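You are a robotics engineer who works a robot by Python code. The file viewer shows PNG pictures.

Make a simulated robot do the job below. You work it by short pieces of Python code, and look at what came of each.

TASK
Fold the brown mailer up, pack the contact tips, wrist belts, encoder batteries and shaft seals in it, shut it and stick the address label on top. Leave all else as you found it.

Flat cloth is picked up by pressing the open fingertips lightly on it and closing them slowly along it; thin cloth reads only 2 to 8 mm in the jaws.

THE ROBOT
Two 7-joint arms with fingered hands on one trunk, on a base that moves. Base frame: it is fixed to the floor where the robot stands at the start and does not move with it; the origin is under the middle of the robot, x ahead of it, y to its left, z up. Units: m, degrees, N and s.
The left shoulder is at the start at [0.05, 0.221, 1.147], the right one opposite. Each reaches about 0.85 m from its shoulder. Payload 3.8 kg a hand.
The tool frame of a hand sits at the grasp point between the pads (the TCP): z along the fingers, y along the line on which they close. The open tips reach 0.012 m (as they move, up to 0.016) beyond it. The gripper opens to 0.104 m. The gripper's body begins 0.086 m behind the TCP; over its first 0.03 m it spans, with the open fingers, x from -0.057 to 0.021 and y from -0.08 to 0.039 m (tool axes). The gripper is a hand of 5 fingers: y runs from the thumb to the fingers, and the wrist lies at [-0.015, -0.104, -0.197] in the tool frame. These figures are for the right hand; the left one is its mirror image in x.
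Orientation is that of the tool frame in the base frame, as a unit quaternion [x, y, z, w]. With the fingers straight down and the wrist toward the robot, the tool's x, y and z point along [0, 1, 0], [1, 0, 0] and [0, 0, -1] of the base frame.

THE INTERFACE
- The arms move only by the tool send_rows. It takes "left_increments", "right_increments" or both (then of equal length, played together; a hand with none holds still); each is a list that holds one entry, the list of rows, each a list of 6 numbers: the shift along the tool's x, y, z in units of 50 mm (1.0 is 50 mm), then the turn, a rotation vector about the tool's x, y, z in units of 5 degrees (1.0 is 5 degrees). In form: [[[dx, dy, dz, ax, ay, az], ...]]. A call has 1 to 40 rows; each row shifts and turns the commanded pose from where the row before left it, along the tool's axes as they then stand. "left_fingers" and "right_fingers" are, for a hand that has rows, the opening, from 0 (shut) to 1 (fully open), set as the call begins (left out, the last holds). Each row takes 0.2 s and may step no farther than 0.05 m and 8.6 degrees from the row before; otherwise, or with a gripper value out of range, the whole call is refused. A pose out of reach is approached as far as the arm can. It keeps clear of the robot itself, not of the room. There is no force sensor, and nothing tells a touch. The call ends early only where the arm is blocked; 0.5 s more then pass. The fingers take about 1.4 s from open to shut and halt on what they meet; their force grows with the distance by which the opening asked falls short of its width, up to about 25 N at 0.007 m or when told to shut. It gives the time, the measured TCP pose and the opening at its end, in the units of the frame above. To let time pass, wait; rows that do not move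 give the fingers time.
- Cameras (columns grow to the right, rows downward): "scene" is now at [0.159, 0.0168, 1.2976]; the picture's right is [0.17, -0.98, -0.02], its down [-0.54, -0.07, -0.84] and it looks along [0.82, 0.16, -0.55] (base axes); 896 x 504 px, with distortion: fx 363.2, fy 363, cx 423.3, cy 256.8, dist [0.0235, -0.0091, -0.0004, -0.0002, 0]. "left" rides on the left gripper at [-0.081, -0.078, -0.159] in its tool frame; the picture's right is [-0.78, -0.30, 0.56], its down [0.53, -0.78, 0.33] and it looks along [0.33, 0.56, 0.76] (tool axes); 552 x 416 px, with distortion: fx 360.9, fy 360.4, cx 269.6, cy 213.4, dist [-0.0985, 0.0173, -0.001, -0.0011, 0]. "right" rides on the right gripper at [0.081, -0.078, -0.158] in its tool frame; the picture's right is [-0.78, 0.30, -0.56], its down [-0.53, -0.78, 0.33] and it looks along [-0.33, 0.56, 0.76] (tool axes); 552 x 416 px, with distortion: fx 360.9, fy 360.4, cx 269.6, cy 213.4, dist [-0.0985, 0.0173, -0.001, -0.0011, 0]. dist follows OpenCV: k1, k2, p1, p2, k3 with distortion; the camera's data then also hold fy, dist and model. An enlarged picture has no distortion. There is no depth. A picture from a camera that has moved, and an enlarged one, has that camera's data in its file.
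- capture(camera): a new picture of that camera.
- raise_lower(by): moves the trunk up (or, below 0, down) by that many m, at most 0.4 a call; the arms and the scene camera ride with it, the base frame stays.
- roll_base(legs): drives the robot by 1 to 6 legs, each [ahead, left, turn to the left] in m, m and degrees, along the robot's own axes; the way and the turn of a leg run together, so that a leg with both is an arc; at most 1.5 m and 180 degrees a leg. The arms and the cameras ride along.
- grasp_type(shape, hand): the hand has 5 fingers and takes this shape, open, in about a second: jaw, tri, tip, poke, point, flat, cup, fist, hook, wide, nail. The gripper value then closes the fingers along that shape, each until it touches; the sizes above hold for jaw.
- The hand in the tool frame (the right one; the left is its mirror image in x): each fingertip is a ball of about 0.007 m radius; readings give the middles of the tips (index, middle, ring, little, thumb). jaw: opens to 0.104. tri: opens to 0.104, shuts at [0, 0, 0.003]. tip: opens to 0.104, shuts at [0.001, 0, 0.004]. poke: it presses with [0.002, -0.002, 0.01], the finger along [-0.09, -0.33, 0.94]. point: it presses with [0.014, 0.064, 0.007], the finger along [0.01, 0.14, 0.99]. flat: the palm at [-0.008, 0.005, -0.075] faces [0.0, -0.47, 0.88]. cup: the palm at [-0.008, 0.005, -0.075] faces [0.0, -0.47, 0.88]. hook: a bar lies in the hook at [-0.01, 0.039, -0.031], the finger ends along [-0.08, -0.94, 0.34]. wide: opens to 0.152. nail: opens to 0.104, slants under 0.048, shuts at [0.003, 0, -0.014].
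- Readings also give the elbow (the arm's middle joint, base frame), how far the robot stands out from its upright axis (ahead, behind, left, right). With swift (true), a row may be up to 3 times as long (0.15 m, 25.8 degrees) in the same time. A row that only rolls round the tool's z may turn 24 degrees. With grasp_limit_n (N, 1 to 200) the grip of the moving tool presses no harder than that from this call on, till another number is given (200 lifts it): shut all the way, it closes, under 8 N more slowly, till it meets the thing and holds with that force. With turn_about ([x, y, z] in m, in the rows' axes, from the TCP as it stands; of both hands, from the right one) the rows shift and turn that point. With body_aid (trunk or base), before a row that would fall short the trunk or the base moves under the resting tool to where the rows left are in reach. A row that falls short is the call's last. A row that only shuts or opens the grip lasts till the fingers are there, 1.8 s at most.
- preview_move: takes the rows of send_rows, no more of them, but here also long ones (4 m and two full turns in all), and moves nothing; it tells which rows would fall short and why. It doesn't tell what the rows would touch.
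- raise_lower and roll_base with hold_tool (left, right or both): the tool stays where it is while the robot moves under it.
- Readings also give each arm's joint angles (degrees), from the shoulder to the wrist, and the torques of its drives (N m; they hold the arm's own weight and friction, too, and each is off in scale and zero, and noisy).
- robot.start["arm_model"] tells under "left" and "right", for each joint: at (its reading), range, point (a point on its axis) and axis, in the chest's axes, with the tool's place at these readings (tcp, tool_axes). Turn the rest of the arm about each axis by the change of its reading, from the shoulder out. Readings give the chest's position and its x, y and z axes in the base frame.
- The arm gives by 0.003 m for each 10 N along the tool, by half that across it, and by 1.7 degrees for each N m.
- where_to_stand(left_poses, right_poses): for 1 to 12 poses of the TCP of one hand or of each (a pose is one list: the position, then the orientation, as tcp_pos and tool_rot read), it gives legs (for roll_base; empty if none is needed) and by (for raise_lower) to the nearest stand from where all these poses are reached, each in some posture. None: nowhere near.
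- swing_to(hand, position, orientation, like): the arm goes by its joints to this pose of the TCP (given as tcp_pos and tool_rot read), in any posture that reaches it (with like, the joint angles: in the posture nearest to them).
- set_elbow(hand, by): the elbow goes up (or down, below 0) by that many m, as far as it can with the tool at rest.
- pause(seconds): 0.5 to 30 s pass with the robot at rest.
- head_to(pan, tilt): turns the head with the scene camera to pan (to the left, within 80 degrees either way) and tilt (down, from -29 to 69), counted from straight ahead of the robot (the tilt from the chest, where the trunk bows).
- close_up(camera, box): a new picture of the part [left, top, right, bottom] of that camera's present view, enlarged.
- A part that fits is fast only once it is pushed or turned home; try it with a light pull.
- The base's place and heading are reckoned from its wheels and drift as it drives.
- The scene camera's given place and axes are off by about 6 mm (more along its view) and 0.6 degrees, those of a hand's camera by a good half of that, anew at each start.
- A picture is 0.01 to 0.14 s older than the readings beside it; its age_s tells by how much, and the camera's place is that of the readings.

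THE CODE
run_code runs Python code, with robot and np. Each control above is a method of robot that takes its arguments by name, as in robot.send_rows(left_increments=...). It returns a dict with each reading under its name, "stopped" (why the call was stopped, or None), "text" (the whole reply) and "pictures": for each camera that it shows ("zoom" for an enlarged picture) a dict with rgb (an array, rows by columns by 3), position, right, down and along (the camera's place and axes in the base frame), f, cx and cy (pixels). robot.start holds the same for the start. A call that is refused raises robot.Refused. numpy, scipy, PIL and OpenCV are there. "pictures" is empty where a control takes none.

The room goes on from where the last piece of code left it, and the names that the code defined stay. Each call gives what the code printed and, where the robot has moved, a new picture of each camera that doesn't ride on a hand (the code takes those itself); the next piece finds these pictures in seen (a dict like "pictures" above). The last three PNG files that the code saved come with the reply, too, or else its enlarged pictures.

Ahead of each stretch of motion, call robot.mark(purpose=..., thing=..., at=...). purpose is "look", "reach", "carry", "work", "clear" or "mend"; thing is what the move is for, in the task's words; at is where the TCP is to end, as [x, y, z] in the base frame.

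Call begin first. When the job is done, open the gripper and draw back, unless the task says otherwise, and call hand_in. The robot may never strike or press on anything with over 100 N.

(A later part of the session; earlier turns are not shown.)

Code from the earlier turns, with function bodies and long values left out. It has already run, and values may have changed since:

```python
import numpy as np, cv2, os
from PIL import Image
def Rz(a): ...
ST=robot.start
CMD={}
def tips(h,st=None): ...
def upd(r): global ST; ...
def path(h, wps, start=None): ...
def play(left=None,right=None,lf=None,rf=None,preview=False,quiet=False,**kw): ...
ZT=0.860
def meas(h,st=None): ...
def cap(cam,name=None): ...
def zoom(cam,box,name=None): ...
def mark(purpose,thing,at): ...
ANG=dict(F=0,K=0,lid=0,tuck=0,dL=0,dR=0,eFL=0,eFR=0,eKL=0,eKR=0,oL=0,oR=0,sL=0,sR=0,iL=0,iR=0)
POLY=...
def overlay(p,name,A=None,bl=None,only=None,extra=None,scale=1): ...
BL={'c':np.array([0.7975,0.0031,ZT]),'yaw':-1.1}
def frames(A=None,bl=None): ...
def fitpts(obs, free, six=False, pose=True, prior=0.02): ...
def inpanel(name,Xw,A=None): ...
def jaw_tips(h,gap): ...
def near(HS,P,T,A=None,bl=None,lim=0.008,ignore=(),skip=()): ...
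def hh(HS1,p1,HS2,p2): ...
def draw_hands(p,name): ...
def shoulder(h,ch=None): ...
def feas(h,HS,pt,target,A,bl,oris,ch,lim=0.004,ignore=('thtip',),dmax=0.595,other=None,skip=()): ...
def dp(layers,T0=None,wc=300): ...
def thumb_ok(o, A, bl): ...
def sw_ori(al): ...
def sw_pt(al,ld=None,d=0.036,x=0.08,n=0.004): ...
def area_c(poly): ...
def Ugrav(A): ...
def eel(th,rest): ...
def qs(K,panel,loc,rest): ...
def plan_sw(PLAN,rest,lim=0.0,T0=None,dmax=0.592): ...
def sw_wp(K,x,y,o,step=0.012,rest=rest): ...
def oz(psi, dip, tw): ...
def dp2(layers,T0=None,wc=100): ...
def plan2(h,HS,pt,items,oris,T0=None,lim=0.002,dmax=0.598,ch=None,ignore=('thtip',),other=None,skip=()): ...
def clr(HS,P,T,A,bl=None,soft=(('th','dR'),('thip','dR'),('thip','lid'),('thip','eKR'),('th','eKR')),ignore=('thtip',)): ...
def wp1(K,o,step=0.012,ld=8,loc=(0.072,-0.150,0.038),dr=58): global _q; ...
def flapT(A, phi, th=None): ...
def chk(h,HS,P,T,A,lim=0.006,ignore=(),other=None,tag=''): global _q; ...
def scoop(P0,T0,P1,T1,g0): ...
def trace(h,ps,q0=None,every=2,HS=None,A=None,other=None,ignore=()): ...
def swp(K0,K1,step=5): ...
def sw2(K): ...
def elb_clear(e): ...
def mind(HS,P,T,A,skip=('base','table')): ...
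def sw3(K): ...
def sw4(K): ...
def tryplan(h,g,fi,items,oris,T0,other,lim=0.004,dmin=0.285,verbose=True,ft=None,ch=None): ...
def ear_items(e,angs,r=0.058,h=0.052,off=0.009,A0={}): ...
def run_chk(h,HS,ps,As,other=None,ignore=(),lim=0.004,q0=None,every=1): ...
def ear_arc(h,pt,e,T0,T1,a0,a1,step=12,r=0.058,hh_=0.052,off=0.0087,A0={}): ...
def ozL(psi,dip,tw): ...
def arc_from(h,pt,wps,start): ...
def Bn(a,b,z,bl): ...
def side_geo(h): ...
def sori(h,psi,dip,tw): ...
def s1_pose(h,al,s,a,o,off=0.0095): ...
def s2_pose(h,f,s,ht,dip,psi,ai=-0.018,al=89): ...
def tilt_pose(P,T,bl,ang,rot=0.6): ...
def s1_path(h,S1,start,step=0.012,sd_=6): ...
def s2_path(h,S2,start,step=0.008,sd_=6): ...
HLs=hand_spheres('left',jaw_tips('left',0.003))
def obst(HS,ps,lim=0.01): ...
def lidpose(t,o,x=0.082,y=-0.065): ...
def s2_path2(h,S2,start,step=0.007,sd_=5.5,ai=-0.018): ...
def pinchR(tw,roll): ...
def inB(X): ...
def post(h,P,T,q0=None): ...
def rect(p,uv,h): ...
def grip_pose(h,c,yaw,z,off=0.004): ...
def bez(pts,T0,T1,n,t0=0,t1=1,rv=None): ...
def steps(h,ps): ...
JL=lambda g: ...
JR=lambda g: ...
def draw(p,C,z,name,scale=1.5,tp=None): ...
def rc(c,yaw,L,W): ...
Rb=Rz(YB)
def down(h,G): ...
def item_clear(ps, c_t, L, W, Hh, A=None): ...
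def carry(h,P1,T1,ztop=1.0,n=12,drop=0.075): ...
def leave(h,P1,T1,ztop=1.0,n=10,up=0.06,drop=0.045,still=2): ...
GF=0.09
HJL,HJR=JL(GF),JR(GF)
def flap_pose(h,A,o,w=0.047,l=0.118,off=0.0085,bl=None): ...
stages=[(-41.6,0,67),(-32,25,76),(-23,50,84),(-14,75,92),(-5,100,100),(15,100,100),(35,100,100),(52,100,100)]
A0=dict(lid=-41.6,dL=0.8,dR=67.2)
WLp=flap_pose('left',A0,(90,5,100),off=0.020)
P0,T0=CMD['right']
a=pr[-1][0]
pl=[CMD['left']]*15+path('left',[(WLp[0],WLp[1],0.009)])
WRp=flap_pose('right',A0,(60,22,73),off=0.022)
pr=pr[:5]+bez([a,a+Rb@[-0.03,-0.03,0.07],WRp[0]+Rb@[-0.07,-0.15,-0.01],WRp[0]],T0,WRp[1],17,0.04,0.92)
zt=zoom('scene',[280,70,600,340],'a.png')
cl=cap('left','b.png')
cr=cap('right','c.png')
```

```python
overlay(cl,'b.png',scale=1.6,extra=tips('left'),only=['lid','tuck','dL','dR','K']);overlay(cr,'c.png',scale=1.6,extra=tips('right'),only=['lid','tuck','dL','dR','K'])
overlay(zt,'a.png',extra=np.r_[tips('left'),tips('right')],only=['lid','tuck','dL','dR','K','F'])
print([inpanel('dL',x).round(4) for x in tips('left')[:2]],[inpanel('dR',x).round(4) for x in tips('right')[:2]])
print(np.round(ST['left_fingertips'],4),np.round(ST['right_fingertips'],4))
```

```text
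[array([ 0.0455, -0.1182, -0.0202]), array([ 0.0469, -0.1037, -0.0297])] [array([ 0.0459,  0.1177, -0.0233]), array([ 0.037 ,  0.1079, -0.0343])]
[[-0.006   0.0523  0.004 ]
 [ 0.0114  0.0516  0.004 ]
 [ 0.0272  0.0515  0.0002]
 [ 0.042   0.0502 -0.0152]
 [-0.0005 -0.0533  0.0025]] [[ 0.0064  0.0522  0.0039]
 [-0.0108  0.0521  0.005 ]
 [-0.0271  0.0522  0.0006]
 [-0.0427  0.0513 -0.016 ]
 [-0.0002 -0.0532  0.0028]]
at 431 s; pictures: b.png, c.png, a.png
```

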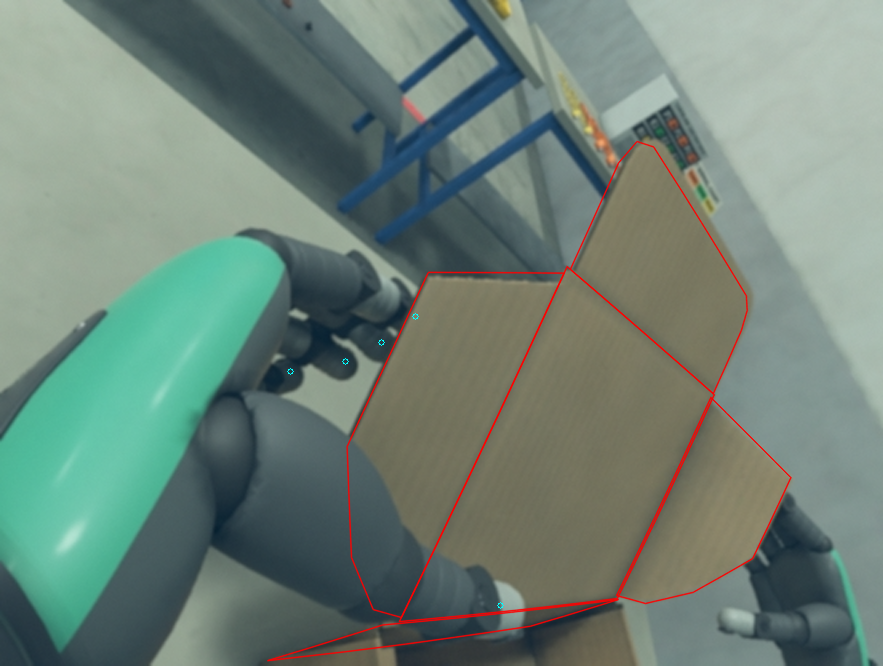

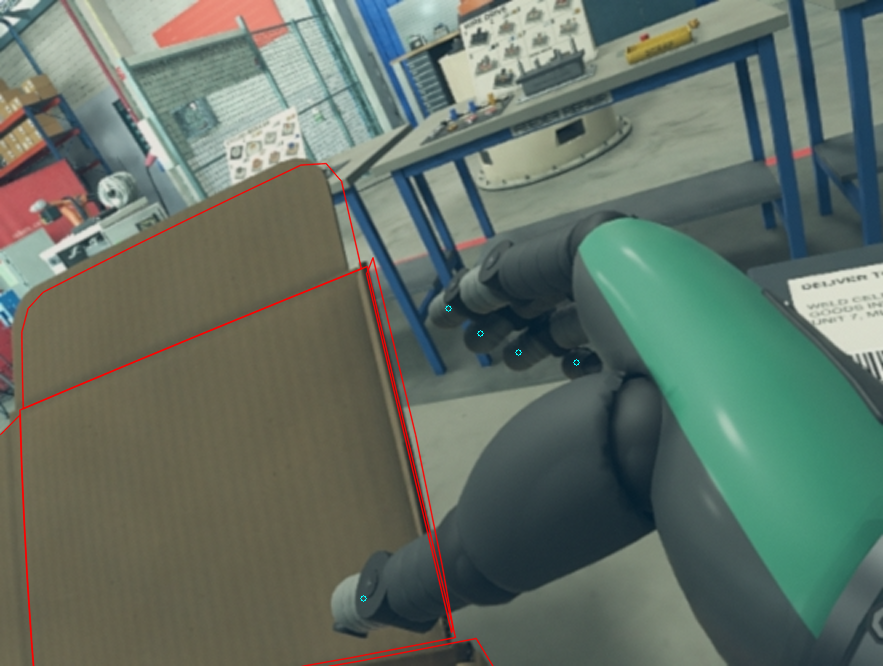

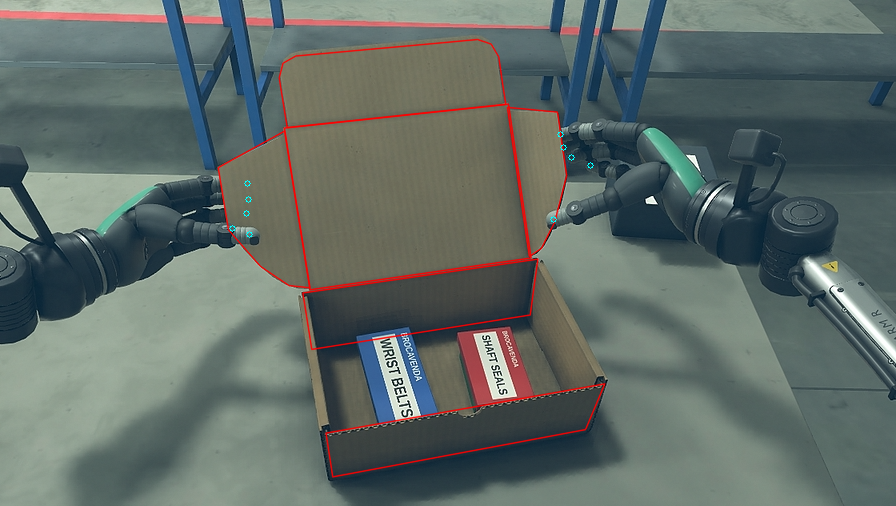

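```python
BL['c']=BL['c']+Rb@[0,0.0015,0];ANG.update(lid=-41.6,dL=0.8,dR=67.2)
def lerp(a,b,s): return tuple(np.array(a,float)+(np.array(b,float)-np.array(a,float))*s)
LL=0.116
pl=path('left',[(*flap_pose('left',A0,(90,5,100),w=0.052,l=LL),0.006)]);pr=path('right',[(*flap_pose('right',A0,(60,22,73),w=0.049,l=LL),0.007)])
n0=max(len(pl),len(pr));pl+=[pl[-1]]*(n0-len(pl));pr+=[pr[-1]]*(n0-len(pr));As=[A0]*n0
N=14
for i in range(1,N+1):
    s=i/N;A=dict(lid=-41.6+(36.6)*s,dL=0.8+99.2*s,dR=67.2+32.8*s);As.append(A)
    pl.append(flap_pose('left',A,lerp((90,5,100),(55,20,88),s),w=0.052-0.006*s,l=LL));pr.append(flap_pose('right',A,lerp((60,22,73),(55,22,73),s),w=0.049-0.003*s,l=LL))
print(steps('left',pl),steps('right',pr))
run_chk('left',HJL,pl,As,ignore=('f0tip',),lim=0.003);run_chk('right',HJR,pr,As,ignore=('f0tip',),lim=0.003)
mark('work','brown mailer',pl[-1][0])
k=n0+7
play(left=pl[:k],right=pr[:k])
zt=zoom('scene',[280,50,600,340],None);overlay(zt,'a.png',A=As[k-1],extra=np.r_[tips('left')[:1],tips('right')[:1]],only=['lid','tuck','dL','dR','K','F'])
cl=cap('left');overlay(cl,'b.png',A=As[k-1],scale=1.4,only=['lid','tuck','dL','dR','K'])
```

```text
(np.float64(0.012), np.float64(2.8)) (np.float64(0.007), np.float64(0.4))
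2 [0.846 0.113 1.02 ] [ 27.  35. -23.  75. 110. -31.  23.] e 0.000 elb [0.37 0.32 1.06] {'f0-dL': 0}  card 0.140
3 [0.839 0.109 1.028] [ 26.  38. -25.  82. 105. -25.  30.] e 0.000 elb [0.36 0.33 1.07] {'f0-dL': 1}  card 0.151
4 [0.831 0.104 1.035] [ 25.  42. -29.  88.  98. -18.  40.] e 0.000 elb [0.35 0.35 1.08] {'f0-dL': 3}  card 0.164
16 [0.759 0.009 1.057] [ -2.  -6. -15. 120. -20. -43.  87.] e 0.000 elb [0.25 0.12 0.98] {}  card 0.394
16 [ 0.805 -0.179  1.045] [ 44.  55. -62.  98. -45.  -5. 172.] e 0.000 elb [ 0.37 -0.51  1.14] {}  
left [0.7914 0.0684 1.0591] err mm [-1.1 -0.9  1.3] 0.4deg gap 0.0904 q [ 10  30 -16 110  26 -29  92] elb [0.3  0.3  1.02]
right [ 0.8483 -0.1851  1.047 ] err mm [ 1.4 -0.5 -0.5] 0.5deg gap 0.0914 q [ 45  47 -55  85 -50   7 174] elb [ 0.4  -0.48  1.13]
at 435 s; pictures: scene, a.png, b.png
```

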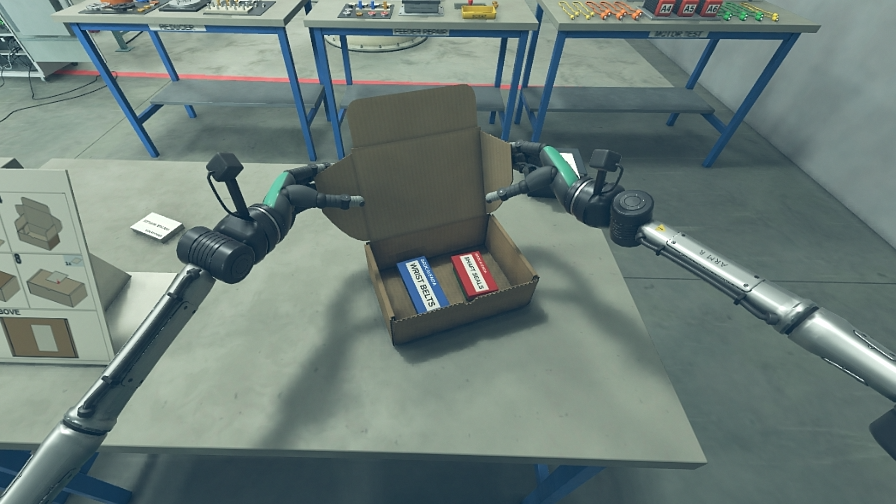

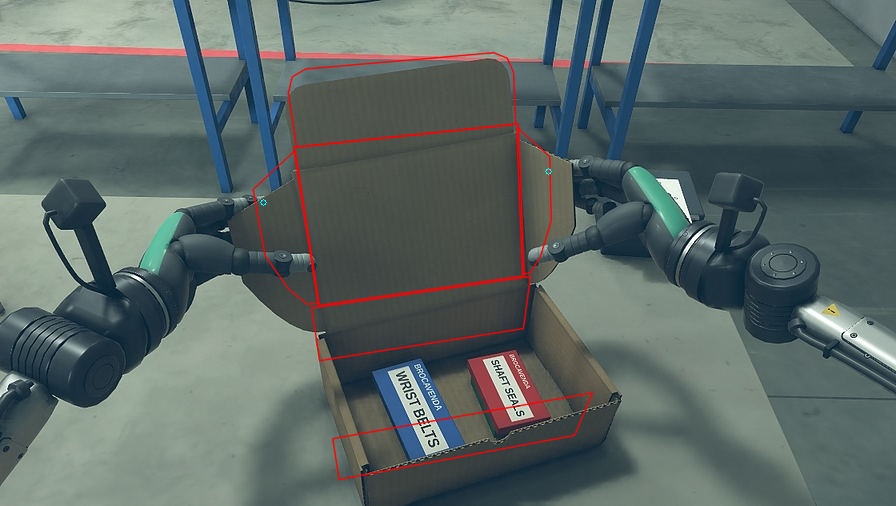

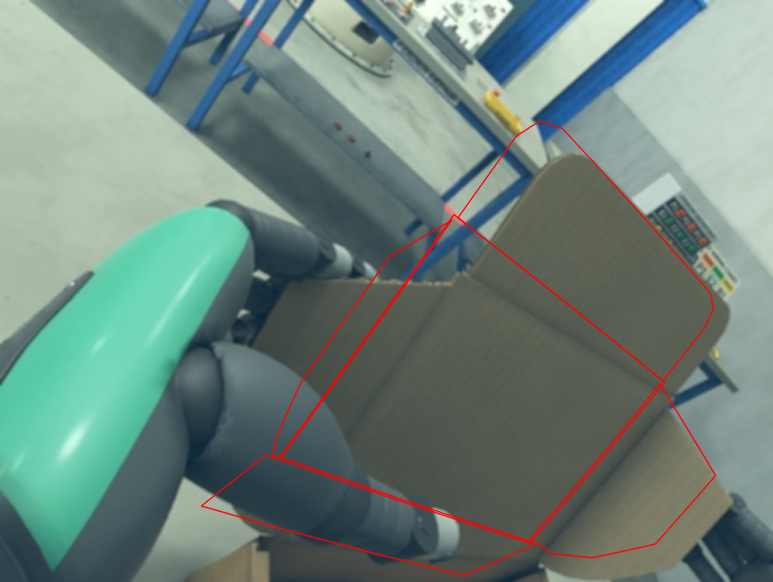

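```python
zt=zoom('scene',[280,70,600,360],'a.png');cl=cap('left');cr=cap('right')
Image.fromarray(cv2.resize(cl['rgb'],None,fx=1.5,fy=1.5,interpolation=cv2.INTER_CUBIC)).save('b.png');Image.fromarray(cv2.resize(cr['rgb'],None,fx=1.5,fy=1.5,interpolation=cv2.INTER_CUBIC)).save('c.png')
print(np.round(ST['left_fingertips'],4),np.round(ST['right_fingertips'],4))
```

```text
[[-0.0062  0.0527  0.0038]
 [ 0.0114  0.0516  0.004 ]
 [ 0.0272  0.0515  0.0002]
 [ 0.042   0.0502 -0.0152]
 [-0.0005 -0.0533  0.0025]] [[ 0.0064  0.0522  0.0039]
 [-0.0108  0.0521  0.005 ]
 [-0.0271  0.0522  0.0006]
 [-0.0427  0.0513 -0.016 ]
 [-0.0002 -0.0532  0.0028]]
at 435 s; pictures: a.png, b.png, c.png
```

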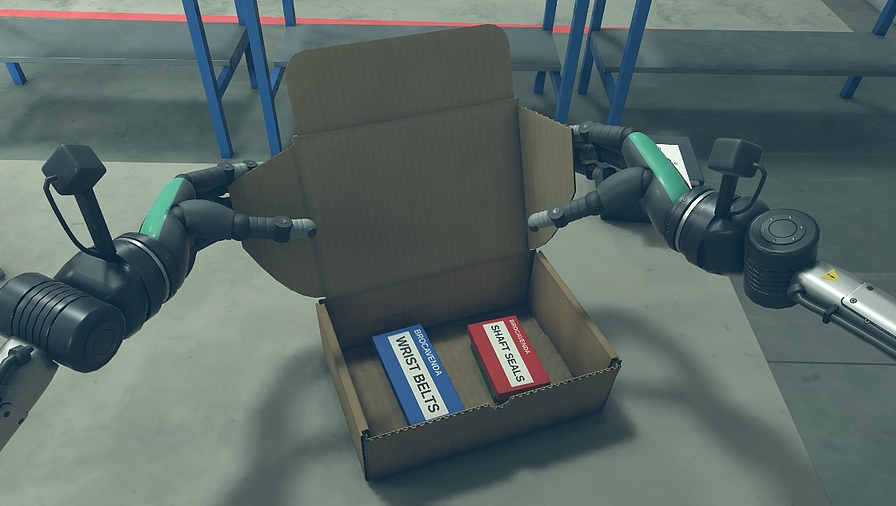

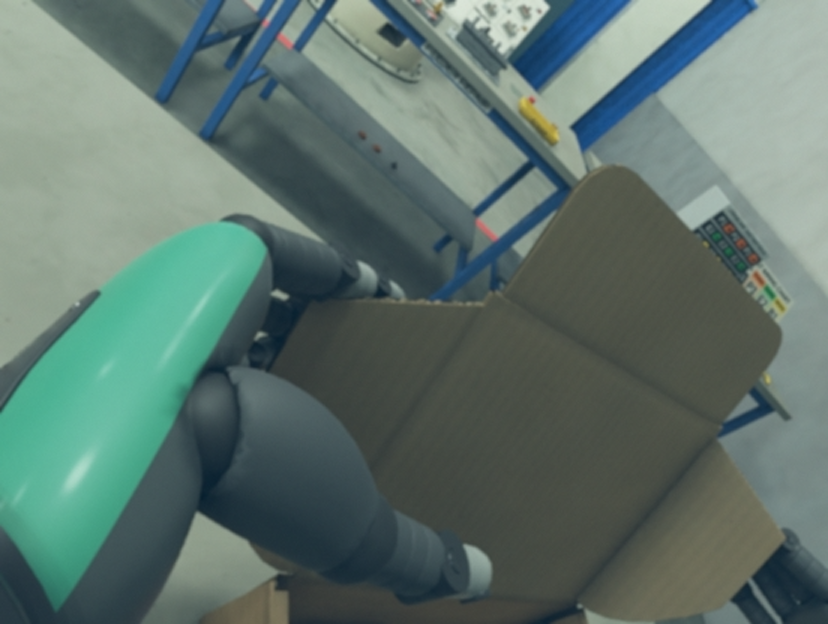

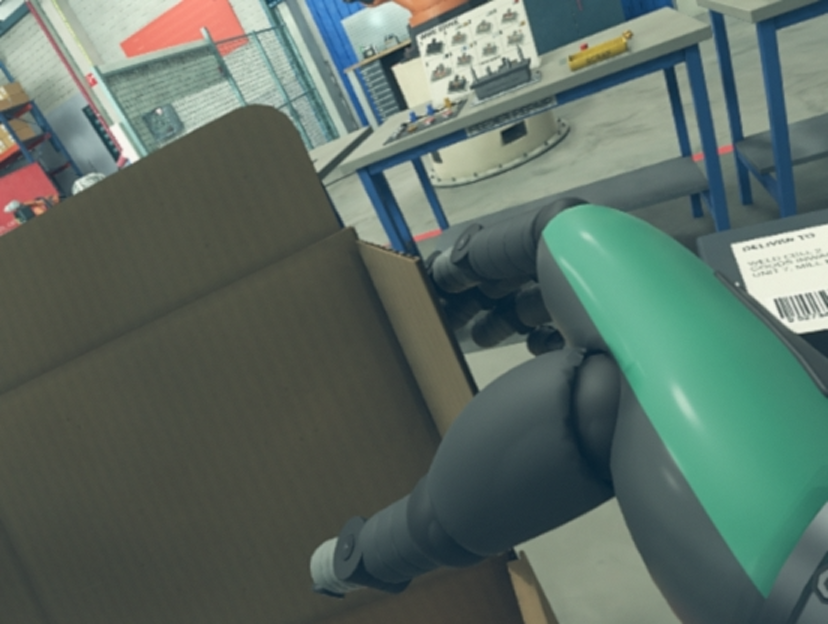

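```python
s15=lambda u,v:((u+0.5)/1.5-0.5,(v+0.5)/1.5-0.5)
for k in ('dL','dR'):
    sg=-1 if k=='dL' else 1;POLY[k]=POLY[k][:-1]+[(0,0.157*sg)]
obs=[(zt,'F',0.0785,-0.1257,(366,438),0),(zt,'F',0.0785,0.1257,(617,367),0),(zt,'K',0.0785,0.1257,(320,300),0),(zt,'K',0.0785,-0.1257,(534,249),0),
(zt,'base',-0.0855,0.1295,(367,481),-0.0015),(zt,'base',-0.0855,-0.1295,(602,410),-0.0015),
(zt,'lid',0.164,0.118,(293,137)),(zt,'lid',0.164,-0.118,(517,98)),
(zt,'dL',0.07,-0.132,(229,184)),(zt,'dL',0.07,-0.07,(244,249)),(zt,'dR',0.07,0.132,(571,127)),(zt,'dR',0.07,0.07,(577,197)),
(cl,'lid',0.164,0.118,s15(491,293)),(cl,'lid',0.164,-0.118,s15(722,428)),(cl,'dL',0.07,-0.132,s15(310,301)),(cl,'dR',0.07,0.132,s15(785,541)),
(cr,'lid',0.164,-0.118,s15(353,228)),(cr,'dR',0.07,0.132,s15(416,260))]
ANG.update(lid=-23,dL=20,dR=70);BL['yaw']=22
fitpts(obs,['F','K','lid','dL','dR'])
YB=BL['yaw'];Rb=Rz(YB)
print([inpanel('dL',x).round(4) for x in tips('left')],[inpanel('dR',x).round(4) for x in tips('right')])
print(near(HJL,*meas('left')),near(HJR,*meas('right')))
overlay(zt,'a.png',extra=np.r_[tips('left')[:1],tips('right')[:1]],only=['lid','tuck','dL','dR','K','F'])
```

```text
c [ 0.7399 -0.1043  0.86  ] ypr [20.6 -0.  -0. ] {'F': 86.5, 'K': 87.9, 'lid': -24.2, 'dL': 6.2, 'dR': 71.4} res [0.7 2.8 2.5 2.1 2.1 0.8 1.7 1.  3.9 2.3 2.9 4.8 2.2 2.  3.1 0.4 3.8 1.1]
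[array([ 0.0293, -0.1399, -0.0171]), array([ 0.0319, -0.1232, -0.0223]), array([ 0.0382, -0.1091, -0.0272]), array([ 0.0556, -0.0968, -0.029 ]), array([ 0.0215, -0.0953,  0.079 ])] [array([ 0.0317,  0.1241, -0.0076]), array([ 0.0269,  0.1102, -0.0166]), array([ 0.0271,  0.0976, -0.0277]), array([ 0.0386,  0.0858, -0.0435]), array([0.0745, 0.0562, 0.061 ])]
{'f0-dL': 7, 'f1-dL': 7} {'f0-dR': 8, 'f0tip-dR': -1}
at 435 s; pictures: a.png
```

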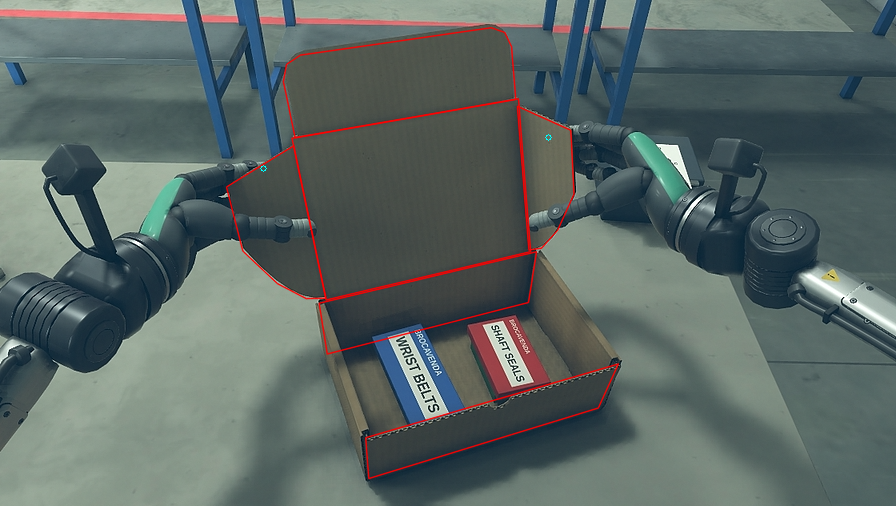

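```python
za=zoom('scene',[300,130,420,260],'a.png');zb=zoom('scene',[440,110,560,260],'b.png');zc=zoom('scene',[360,235,560,355],'c.png')
```

```text
at 435 s; pictures: a.png, b.png, c.png
```

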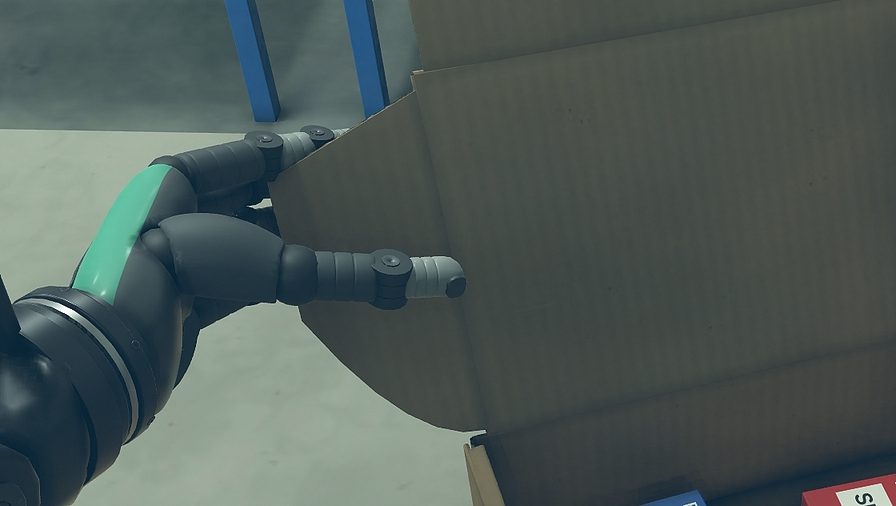

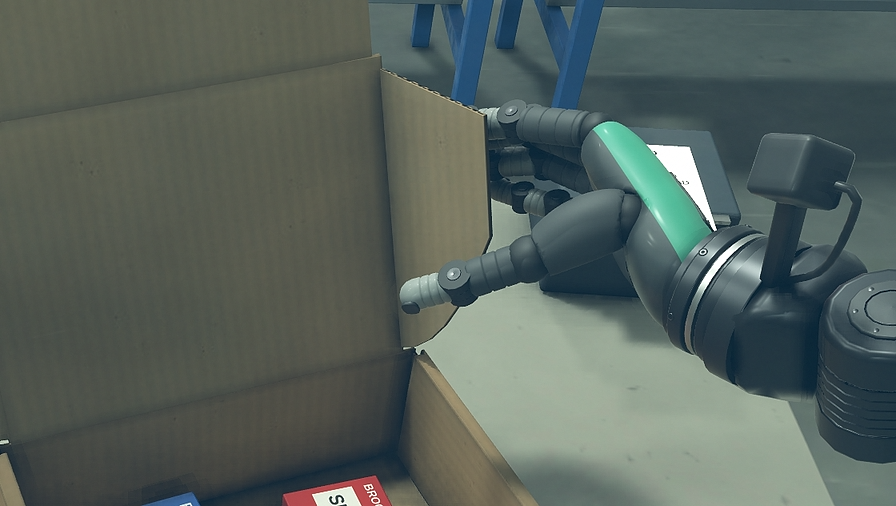

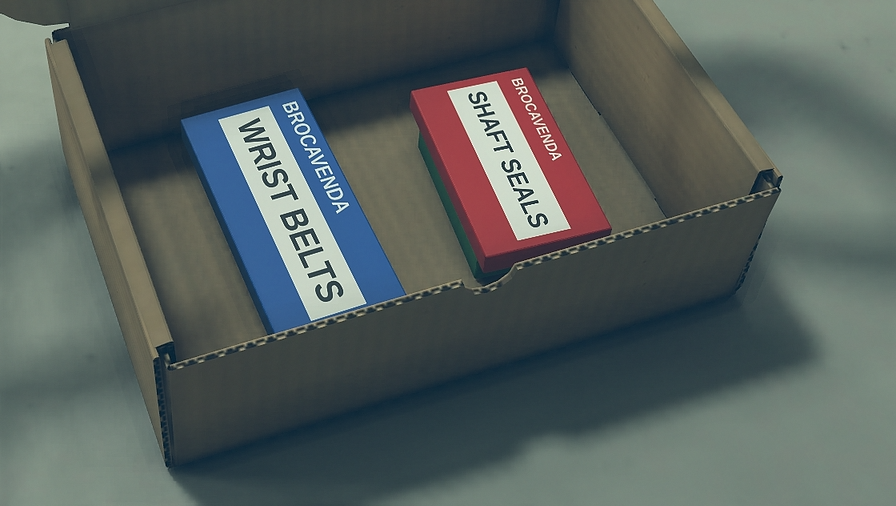

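```python
obs=[(zc,'F',0.0785,-0.1257,(168,367),0),(zc,'F',0.0785,0.1257,(780,188),0),(za,'K',0.0785,0.1257,(470,438),0),(zb,'K',0.0785,-0.1257,(415,349),0),
(zc,'base',-0.0855,0.1295,(166,466),-0.0015),(zc,'base',-0.0855,-0.1295,(737,292),-0.0015),
(za,'lid',0.164,0.118,(411,73)),(zb,'lid',0.164,-0.118,(380,56)),
(za,'dL',0.07,-0.132,(268,182)),(za,'dL',0.07,-0.07,(302,319)),(zb,'dR',0.07,0.132,(484,115)),(zb,'dR',0.07,0.07,(491,237)),
(cl,'lid',0.164,0.118,s15(491,293)),(cl,'lid',0.164,-0.118,s15(722,428)),(cl,'dL',0.07,-0.132,s15(310,301)),(cl,'dR',0.07,0.132,s15(785,541)),
(cr,'lid',0.164,-0.118,s15(353,228)),(cr,'dR',0.07,0.132,s15(416,260))]
fitpts(obs,['F','K','lid','dL','dR'],six=True)
print([inpanel('dL',x).round(4) for x in tips('left')],[inpanel('dR',x).round(4) for x in tips('right')])
print(near(HJL,*meas('left')),near(HJR,*meas('right')))
overlay(za,'a.png',extra=tips('left'),only=['lid','tuck','dL','dR','K','F']);overlay(cl,'b.png',scale=1.5,extra=tips('left'),only=['lid','tuck','dL','dR','K','F'])
```

```text
c [ 0.7406 -0.1051  0.8607] ypr [20.3  0.6 -0.3] {'F': 84.2, 'K': 87.6, 'lid': -23.2, 'dL': 5.9, 'dR': 70.7} res [0.7 0.4 1.3 0.4 0.7 0.6 1.6 1.5 2.7 6.1 1.3 2.6 2.4 1.3 4.2 1.3 5.1 3.7]
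[array([ 0.0303, -0.1396, -0.0149]), array([ 0.033 , -0.123 , -0.0201]), array([ 0.0394, -0.1088, -0.025 ]), array([ 0.0569, -0.0966, -0.0265]), array([ 0.0214, -0.0952,  0.0811])] [array([ 0.032 ,  0.1234, -0.0065]), array([ 0.0273,  0.1094, -0.0155]), array([ 0.0276,  0.0968, -0.0267]), array([ 0.0392,  0.0849, -0.0423]), array([0.0745, 0.0557, 0.0625])]
{'f0-dL': 5, 'f0tip-dL': 6, 'f1-dL': 5} {'f0-dR': 6, 'f0tip-dR': -2, 'f1tip-dR': 8}
at 435 s; pictures: a.png, b.png
```

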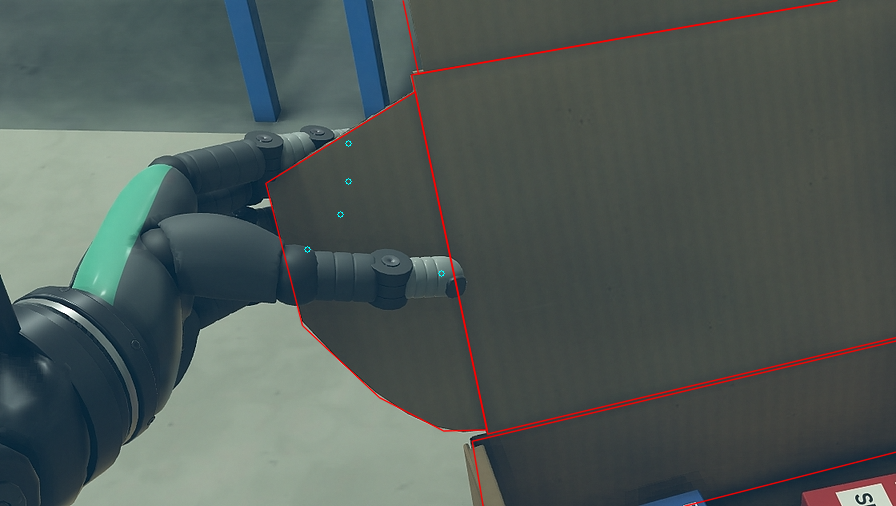

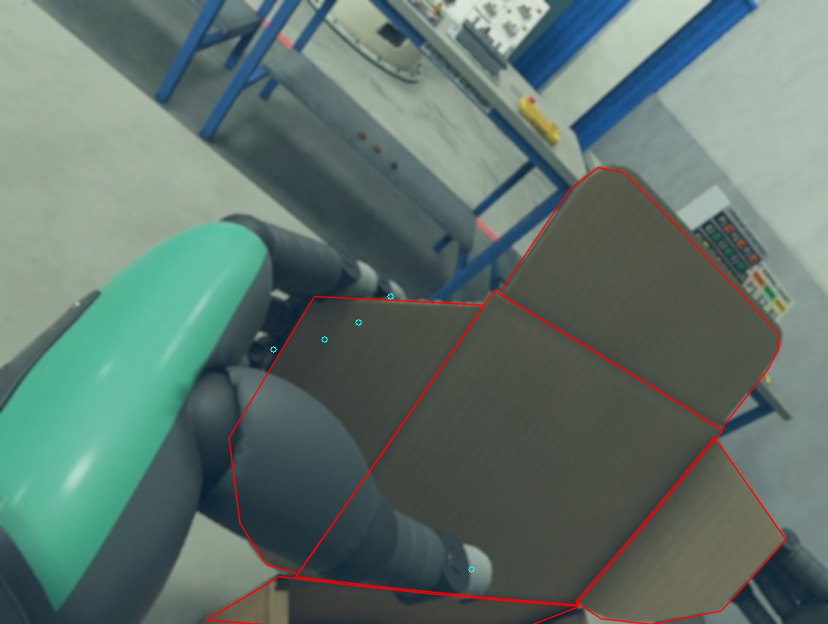

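```python
BL.update(pitch=0,roll=0);BL['c'][2]=ZT;fitpts(obs,['F','K','lid','dL','dR']);YB=BL['yaw'];Rb=Rz(YB)
def fpinch(h,A=None,w=0.046,l=0.112,dip=0,lead=0,dn=0):
    # pinch on a dust flap: fingers outside, z toward the crease; dip tips z toward the hinge; lead turns the hand ahead of the flap
    k='dL' if h=='left' else 'dR';F=frames(A)[k];wv=F[:3,0];n=F[:3,2];lv=F[:3,1]*(-1 if h=='left' else 1)
    c,s=np.cos(np.radians(lead)),np.sin(np.radians(lead));w2=c*wv+s*n;n2=c*n-s*wv
    z=-w2*np.cos(np.radians(dip))-lv*np.sin(np.radians(dip));y=-n2;T=np.c_[np.cross(y,z),y,z]
    X=F[:3,3]+w*wv+l*lv+dn*n
    return X-0.0035*z,T
G=fpinch('left',dip=5,dn=-0.002)
pl=path('left',[(G[0],G[1],0.014,6)])
print(steps('left',pl),len(pl));trace('left',pl,every=1,HS=JL(0.05))
# the fold that follows
q=None
for th in (20,40,60,80,100):
    A=dict(dL=th,lid=-22);Gp=fpinch('left',A,dip=5,lead=np.interp(th,[6,30,70,100],[0,14,12,-12]))
    q=trace('left',[Gp],q0=q,HS=HLs,A=A,other=(HJR,meas('right')))
```

```text
c [ 0.7414 -0.1047  0.86  ] ypr [20.6  0.  -0. ] {'F': 84.9, 'K': 87.9, 'lid': -24.2, 'dL': 5.5, 'dR': 71.0} res [0.8 1.9 1.5 0.2 1.1 1.9 1.3 1.2 2.4 5.7 1.5 2.8 3.  1.3 4.8 1.5 5.3 3.9]
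(np.float64(0.009), np.float64(5.8)) 4
0 [0.796 0.077 1.054] [ 11.  32. -16. 108.  33. -31.  92.] e 0.000 elb [0.31 0.31 1.03] {'f0-dL': 5, 'f0tip-dL': 0, 'f1tip-dL': 4}  card 0.243
1 [0.801 0.084 1.051] [ 13.  35. -17. 106.  42. -32.  92.] e 0.000 elb [0.32 0.32 1.04] {}  card 0.228
2 [0.805 0.092 1.047] [ 15.  37. -17. 103.  51. -33.  91.] e 0.000 elb [0.32 0.33 1.05] {}  card 0.212
3 [0.809 0.099 1.043] [ 17.  38. -17. 100.  59. -35.  88.] e 0.000 elb [0.33 0.33 1.05] {}  card 0.196
0 [0.794 0.09  1.051] [  9.  16. -11. 116.   7. -55. 110.] e 0.000 elb [0.3  0.23 1.  ] {'f0tip-dL': 1, 'f1tip-dL': 0, 'f2tip-dL': 1, 'f3tip-dL': -3, 'thtip-dL': -1} ('thtip', 'thtip', 239) card 0.299
0 [0.784 0.077 1.057] [ 13.   3. -23. 115. -34. -77. 127.] e 0.000 elb [0.32 0.17 0.99] {'f0tip-dL': 0, 'f1-dL': 5, 'f1tip-dL': 0, 'f2tip-dL': 0, 'f3-dL': 5, 'f3tip-dL': -5, 'thtip-dL': -1} ('thip', 'thtip', 218) card 0.378
0 [0.779 0.061 1.062] [ 21.  -5. -31. 102. -54. -93. 135.] e 0.000 elb [0.36 0.12 1.01] {'f0tip-dL': 1, 'f1-dL': 6, 'f1tip-dL': 0, 'f2tip-dL': 0, 'f3-dL': 6, 'f3tip-dL': -4, 'thtip-dL': -1} ('wrist', 'cam', 178) card 0.400
0 [0.78  0.045 1.064] [  28.  -12.  -33.   88.  -63. -102.  140.] e 0.000 elb [0.39 0.08 1.03] {'f0tip-dL': 1, 'f1tip-dL': 0, 'f2tip-dL': 1, 'f3tip-dL': -1, 'thtip-dL': 0} ('wrist', 'cam', 119) card 0.419
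0 [0.786 0.03  1.064] [  32.  -16.  -33.   79.  -66. -105.  143.] e 0.000 elb [0.4  0.07 1.05] {'f0tip-dL': 0, 'f1tip-dL': 0, 'f2tip-dL': 3, 'f3tip-dL': 5, 'thtip-dL': -1} ('wrist', 'cam', 89) card 0.432
at 435 s; pictures: none, as the robot has not moved
```

```python
mark('mend','brown mailer',G[0])
play(left=pl,lf=0.03/0.104,grasp_limit_n=20)
za=zoom('scene',[280,70,600,360]);overlay(za,'a.png',extra=np.r_[tips('left'),tips('right')[:1]],only=['lid','tuck','dL','dR','K','F'])
cl=cap('left');overlay(cl,'b.png',scale=1.5,extra=tips('left'),only=['lid','tuck','dL','dR','K','F'])
print(np.round(ST['left_fingertips'],4))
```

```text
left [0.808  0.0987 1.0421] err mm [-0.6 -0.7 -1.2] 0.6deg gap 0.0515 q [ 18  40 -20 100  61 -32  89] elb [0.33 0.34 1.06]
[[-0.0069  0.0468  0.0065]
 [ 0.0113  0.021   0.0031]
 [ 0.0276  0.0313  0.0004]
 [ 0.0429  0.0322 -0.0117]
 [-0.0001 -0.0222  0.0017]]
at 437 s; pictures: scene, a.png, b.png
```

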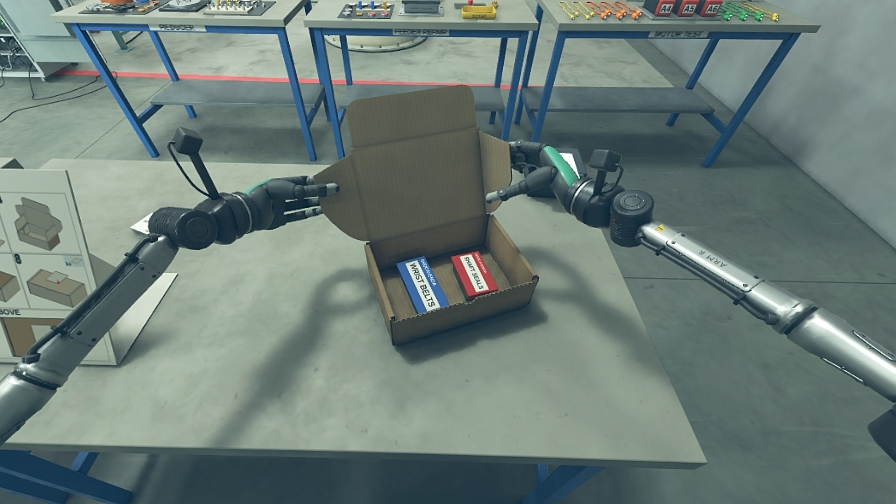

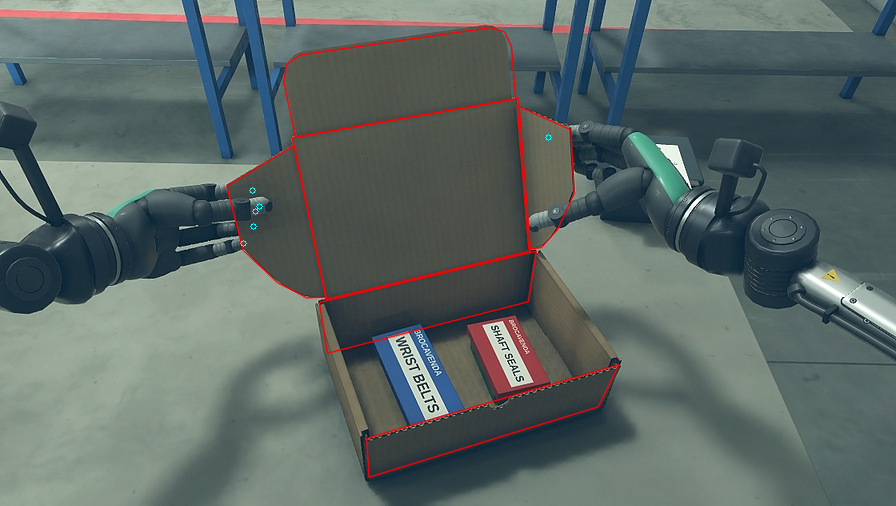

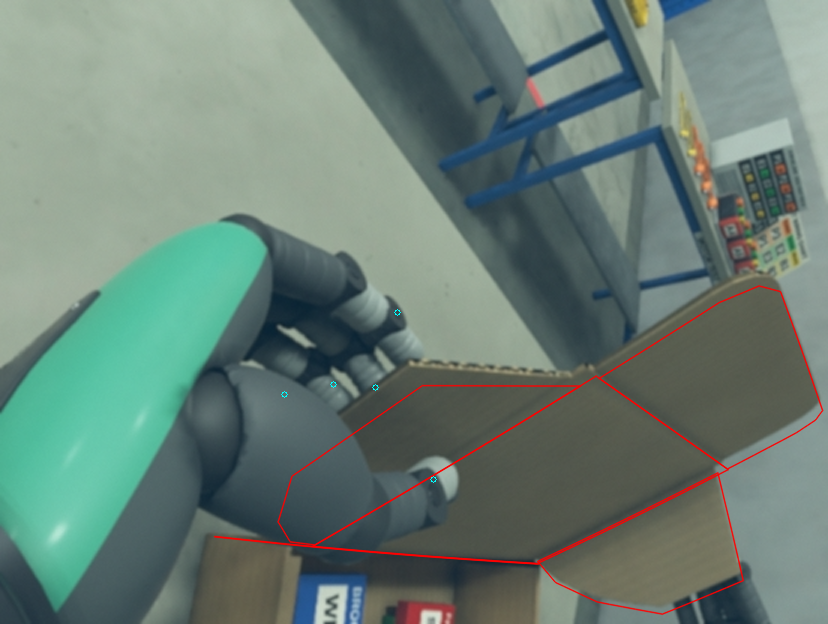

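```python
r=robot.capture(camera='left');print([k for k in r if k!='pictures'][:30])
if 'left_fingertips' in r: upd(r);print(np.round(ST['left_fingertips'],4))
cl=cap('left');Image.fromarray(cv2.resize(cl['rgb'],None,fx=1.5,fy=1.5,interpolation=cv2.INTER_CUBIC)).save('b.png')
za=zoom('scene',[300,130,420,260],'a.png')
```

```text
['stopped', 'text', 'taken']
at 437 s; pictures: b.png, a.png
```

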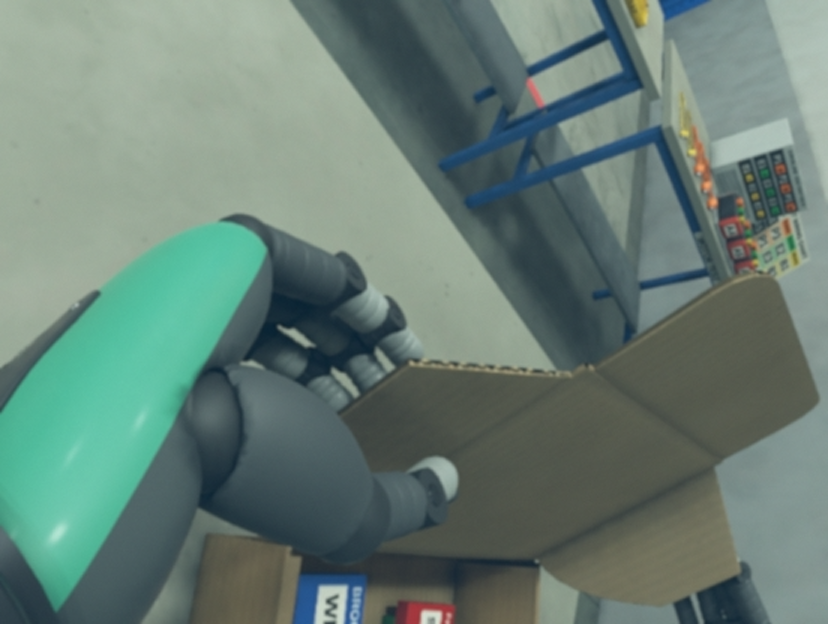

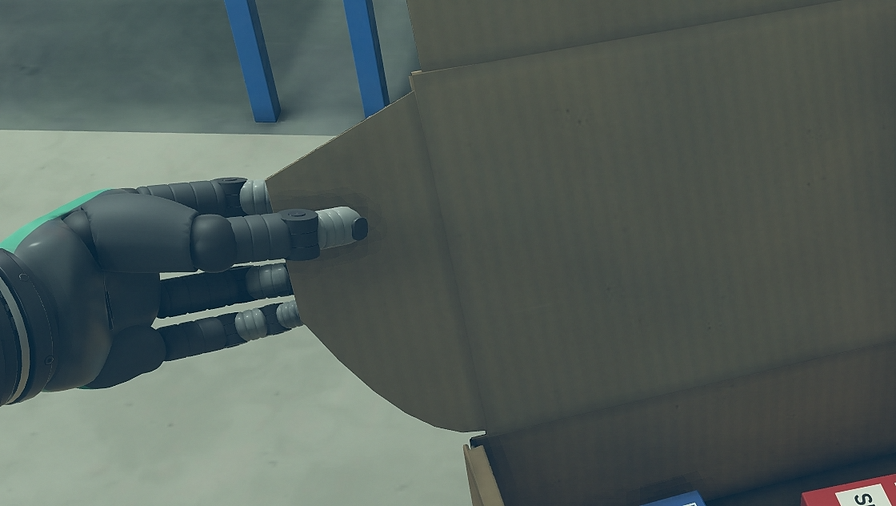

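```python
obs=[(za,'lid',0.164,0.118,(409,74)),(za,'dL',0.07,-0.132,(264,180)),(za,'dL',0.07,-0.07,(300,318)),(cl,'lid',0.164,0.118,s15(586,368)),(cl,'lid',0.164,-0.118,s15(722,459)),(cl,'dL',0.07,-0.132,s15(412,363)),(cl,'dR',0.07,0.132,s15(738,566))]
fitpts(obs,['lid','dL','dR'],pose=False)
G=fpinch('left',dip=5,lead=3)
print((G[0]-CMD['left'][0])@G[1])
play(left=[G],lf=0,grasp_limit_n=20,quiet=True)
play(left=[G],lf=0)
print(np.round(ST['left_fingertips'],4))
cl=cap('left');overlay(cl,'b.png',scale=1.5,extra=tips('left'),only=['lid','tuck','dL','dR','K','F'])
```

```text
c [ 0.7414 -0.1047  0.86  ] ypr [20.6  0.  -0. ] {'lid': -26.3, 'dL': 2.3, 'dR': 61.0} res [0.4 0.5 4.1 3.6 1.9 1.6 2.1]
[-0.00021002  0.00464041  0.00042786]
left [0.8112 0.1    1.0404] err mm [-1.3 -0.9 -0.9] 0.5deg gap 0.0006 q [ 20  40 -20  99  62 -34  90] elb [0.33 0.34 1.06]
[[-0.0056  0.0065  0.0033]
 [ 0.0111  0.0054  0.0043]
 [ 0.0276  0.008  -0.001 ]
 [ 0.0427  0.0054 -0.0121]
 [-0.0006 -0.0079  0.0016]]
at 439 s; pictures: scene, b.png
```

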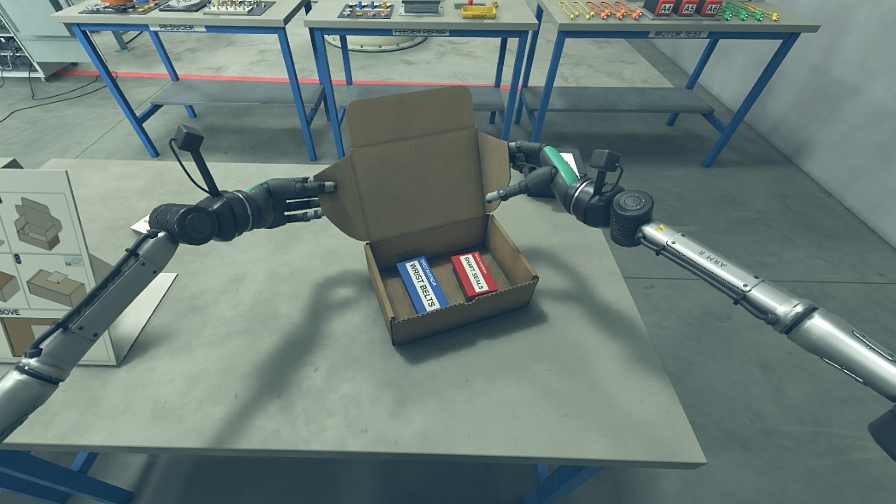

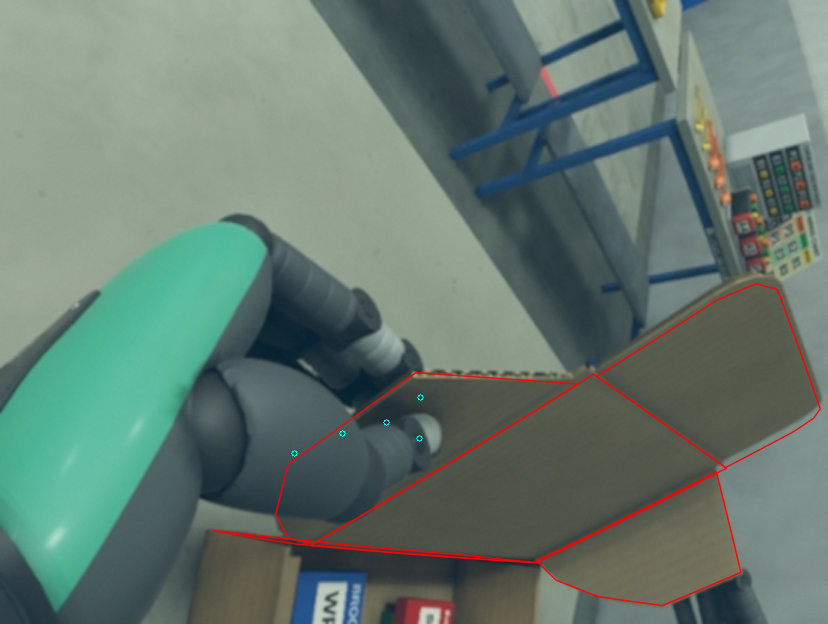

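```python
ANG['dR']=70
pl=[];As=[]
for th,ld in [(5,7),(9,10),(14,12),(20,13),(26,14),(32,14),(38,14),(44,13),(50,11),(56,8),(62,5)]:
    A=dict(dL=th,lid=-26.3+3*th/62);As.append(A);pl.append(fpinch('left',A,dip=5,lead=ld))
print(steps('left',pl));trace('left',pl,every=4)
mark('work','brown mailer',pl[-1][0])
play(left=pl)
print(np.round(ST['left_fingertips'],4))
zt=zoom('scene',[280,70,600,360]);overlay(zt,'a.png',A=As[-1],extra=np.r_[tips('left'),tips('right')[:1]],only=['lid','tuck','dL','dR','K','F'])
cl=cap('left');overlay(cl,'b.png',A=As[-1],scale=1.5,extra=tips('left'),only=['lid','tuck','dL','dR','K','F'])
```

```text
(np.float64(0.006), np.float64(7.0))
3 [0.799 0.092 1.049] [ 14.  23. -18. 115.   3. -62. 123.] e 0.000 elb [0.33 0.26 1.01]   card 0.302
7 [0.787 0.076 1.058] [ 20.  10. -30. 112. -30. -87. 134.] e 0.000 elb [0.36 0.2  1.01]   card 0.344
10 [0.782 0.061 1.062] [ 25.   4. -35. 106. -41. -96. 138.] e 0.000 elb [0.38 0.16 1.01]   card 0.357
left [0.7817 0.0585 1.0609] err mm [ 0.1 -2.4 -0.8] 0.3deg gap 0.0 q [ 28   8 -39 106 -37 -98 141] elb [0.39 0.18 1.02]
[[-0.0053  0.0071  0.0041]
 [ 0.0111  0.0054  0.0043]
 [ 0.0273  0.0076 -0.0014]
 [ 0.0427  0.0054 -0.0121]
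 [-0.0001 -0.0057  0.0017]]
at 441 s; pictures: scene, a.png, b.png
```

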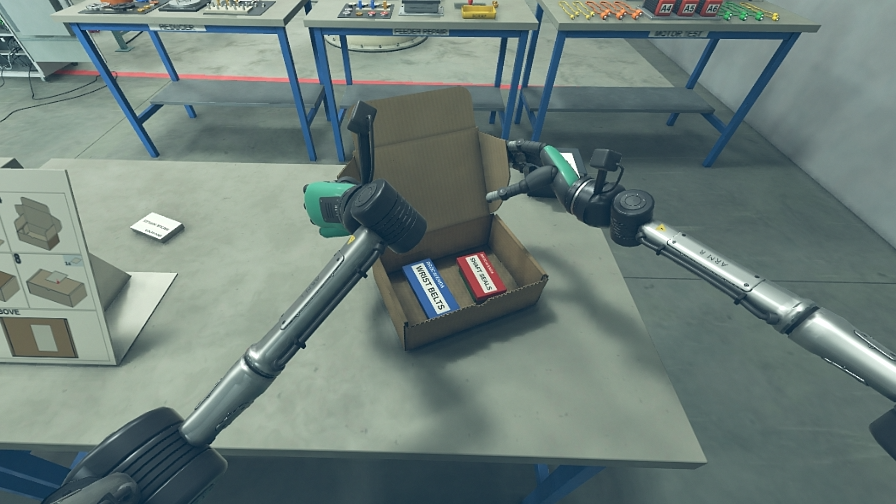

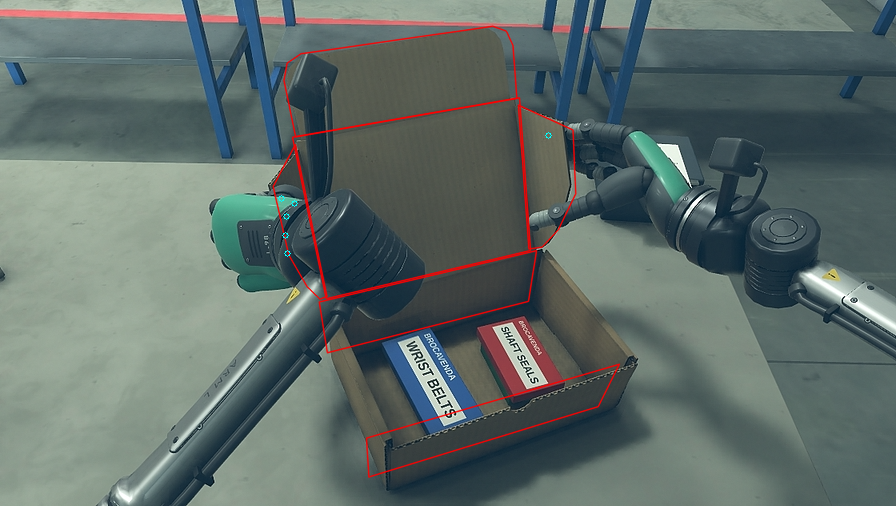

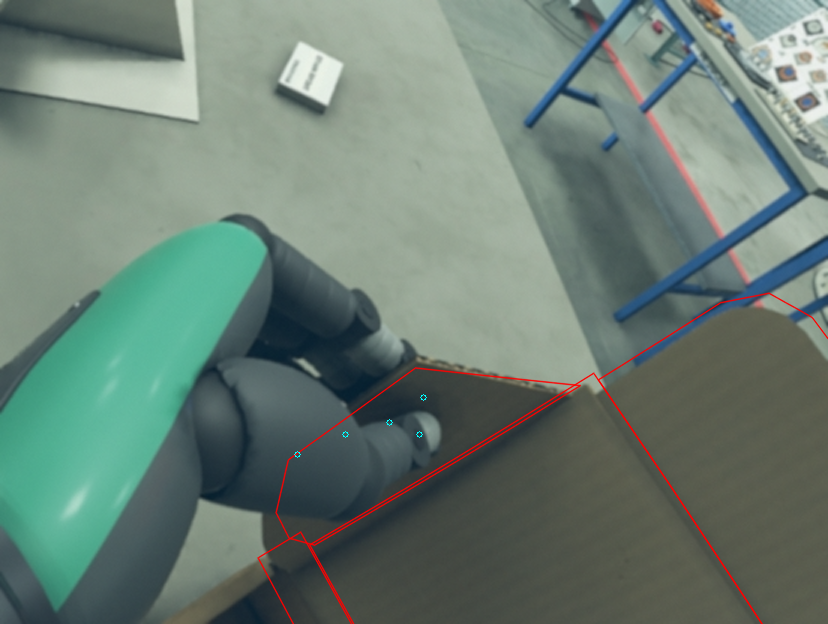

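```python
zb=zoom('scene',[440,90,560,260],'a.png');zc=zoom('scene',[365,235,565,360],'b.png');cr=cap('right')
Image.fromarray(cv2.resize(cr['rgb'],None,fx=1.5,fy=1.5,interpolation=cv2.INTER_CUBIC)).save('c.png')
```

```text
at 441 s; pictures: a.png, b.png, c.png
```

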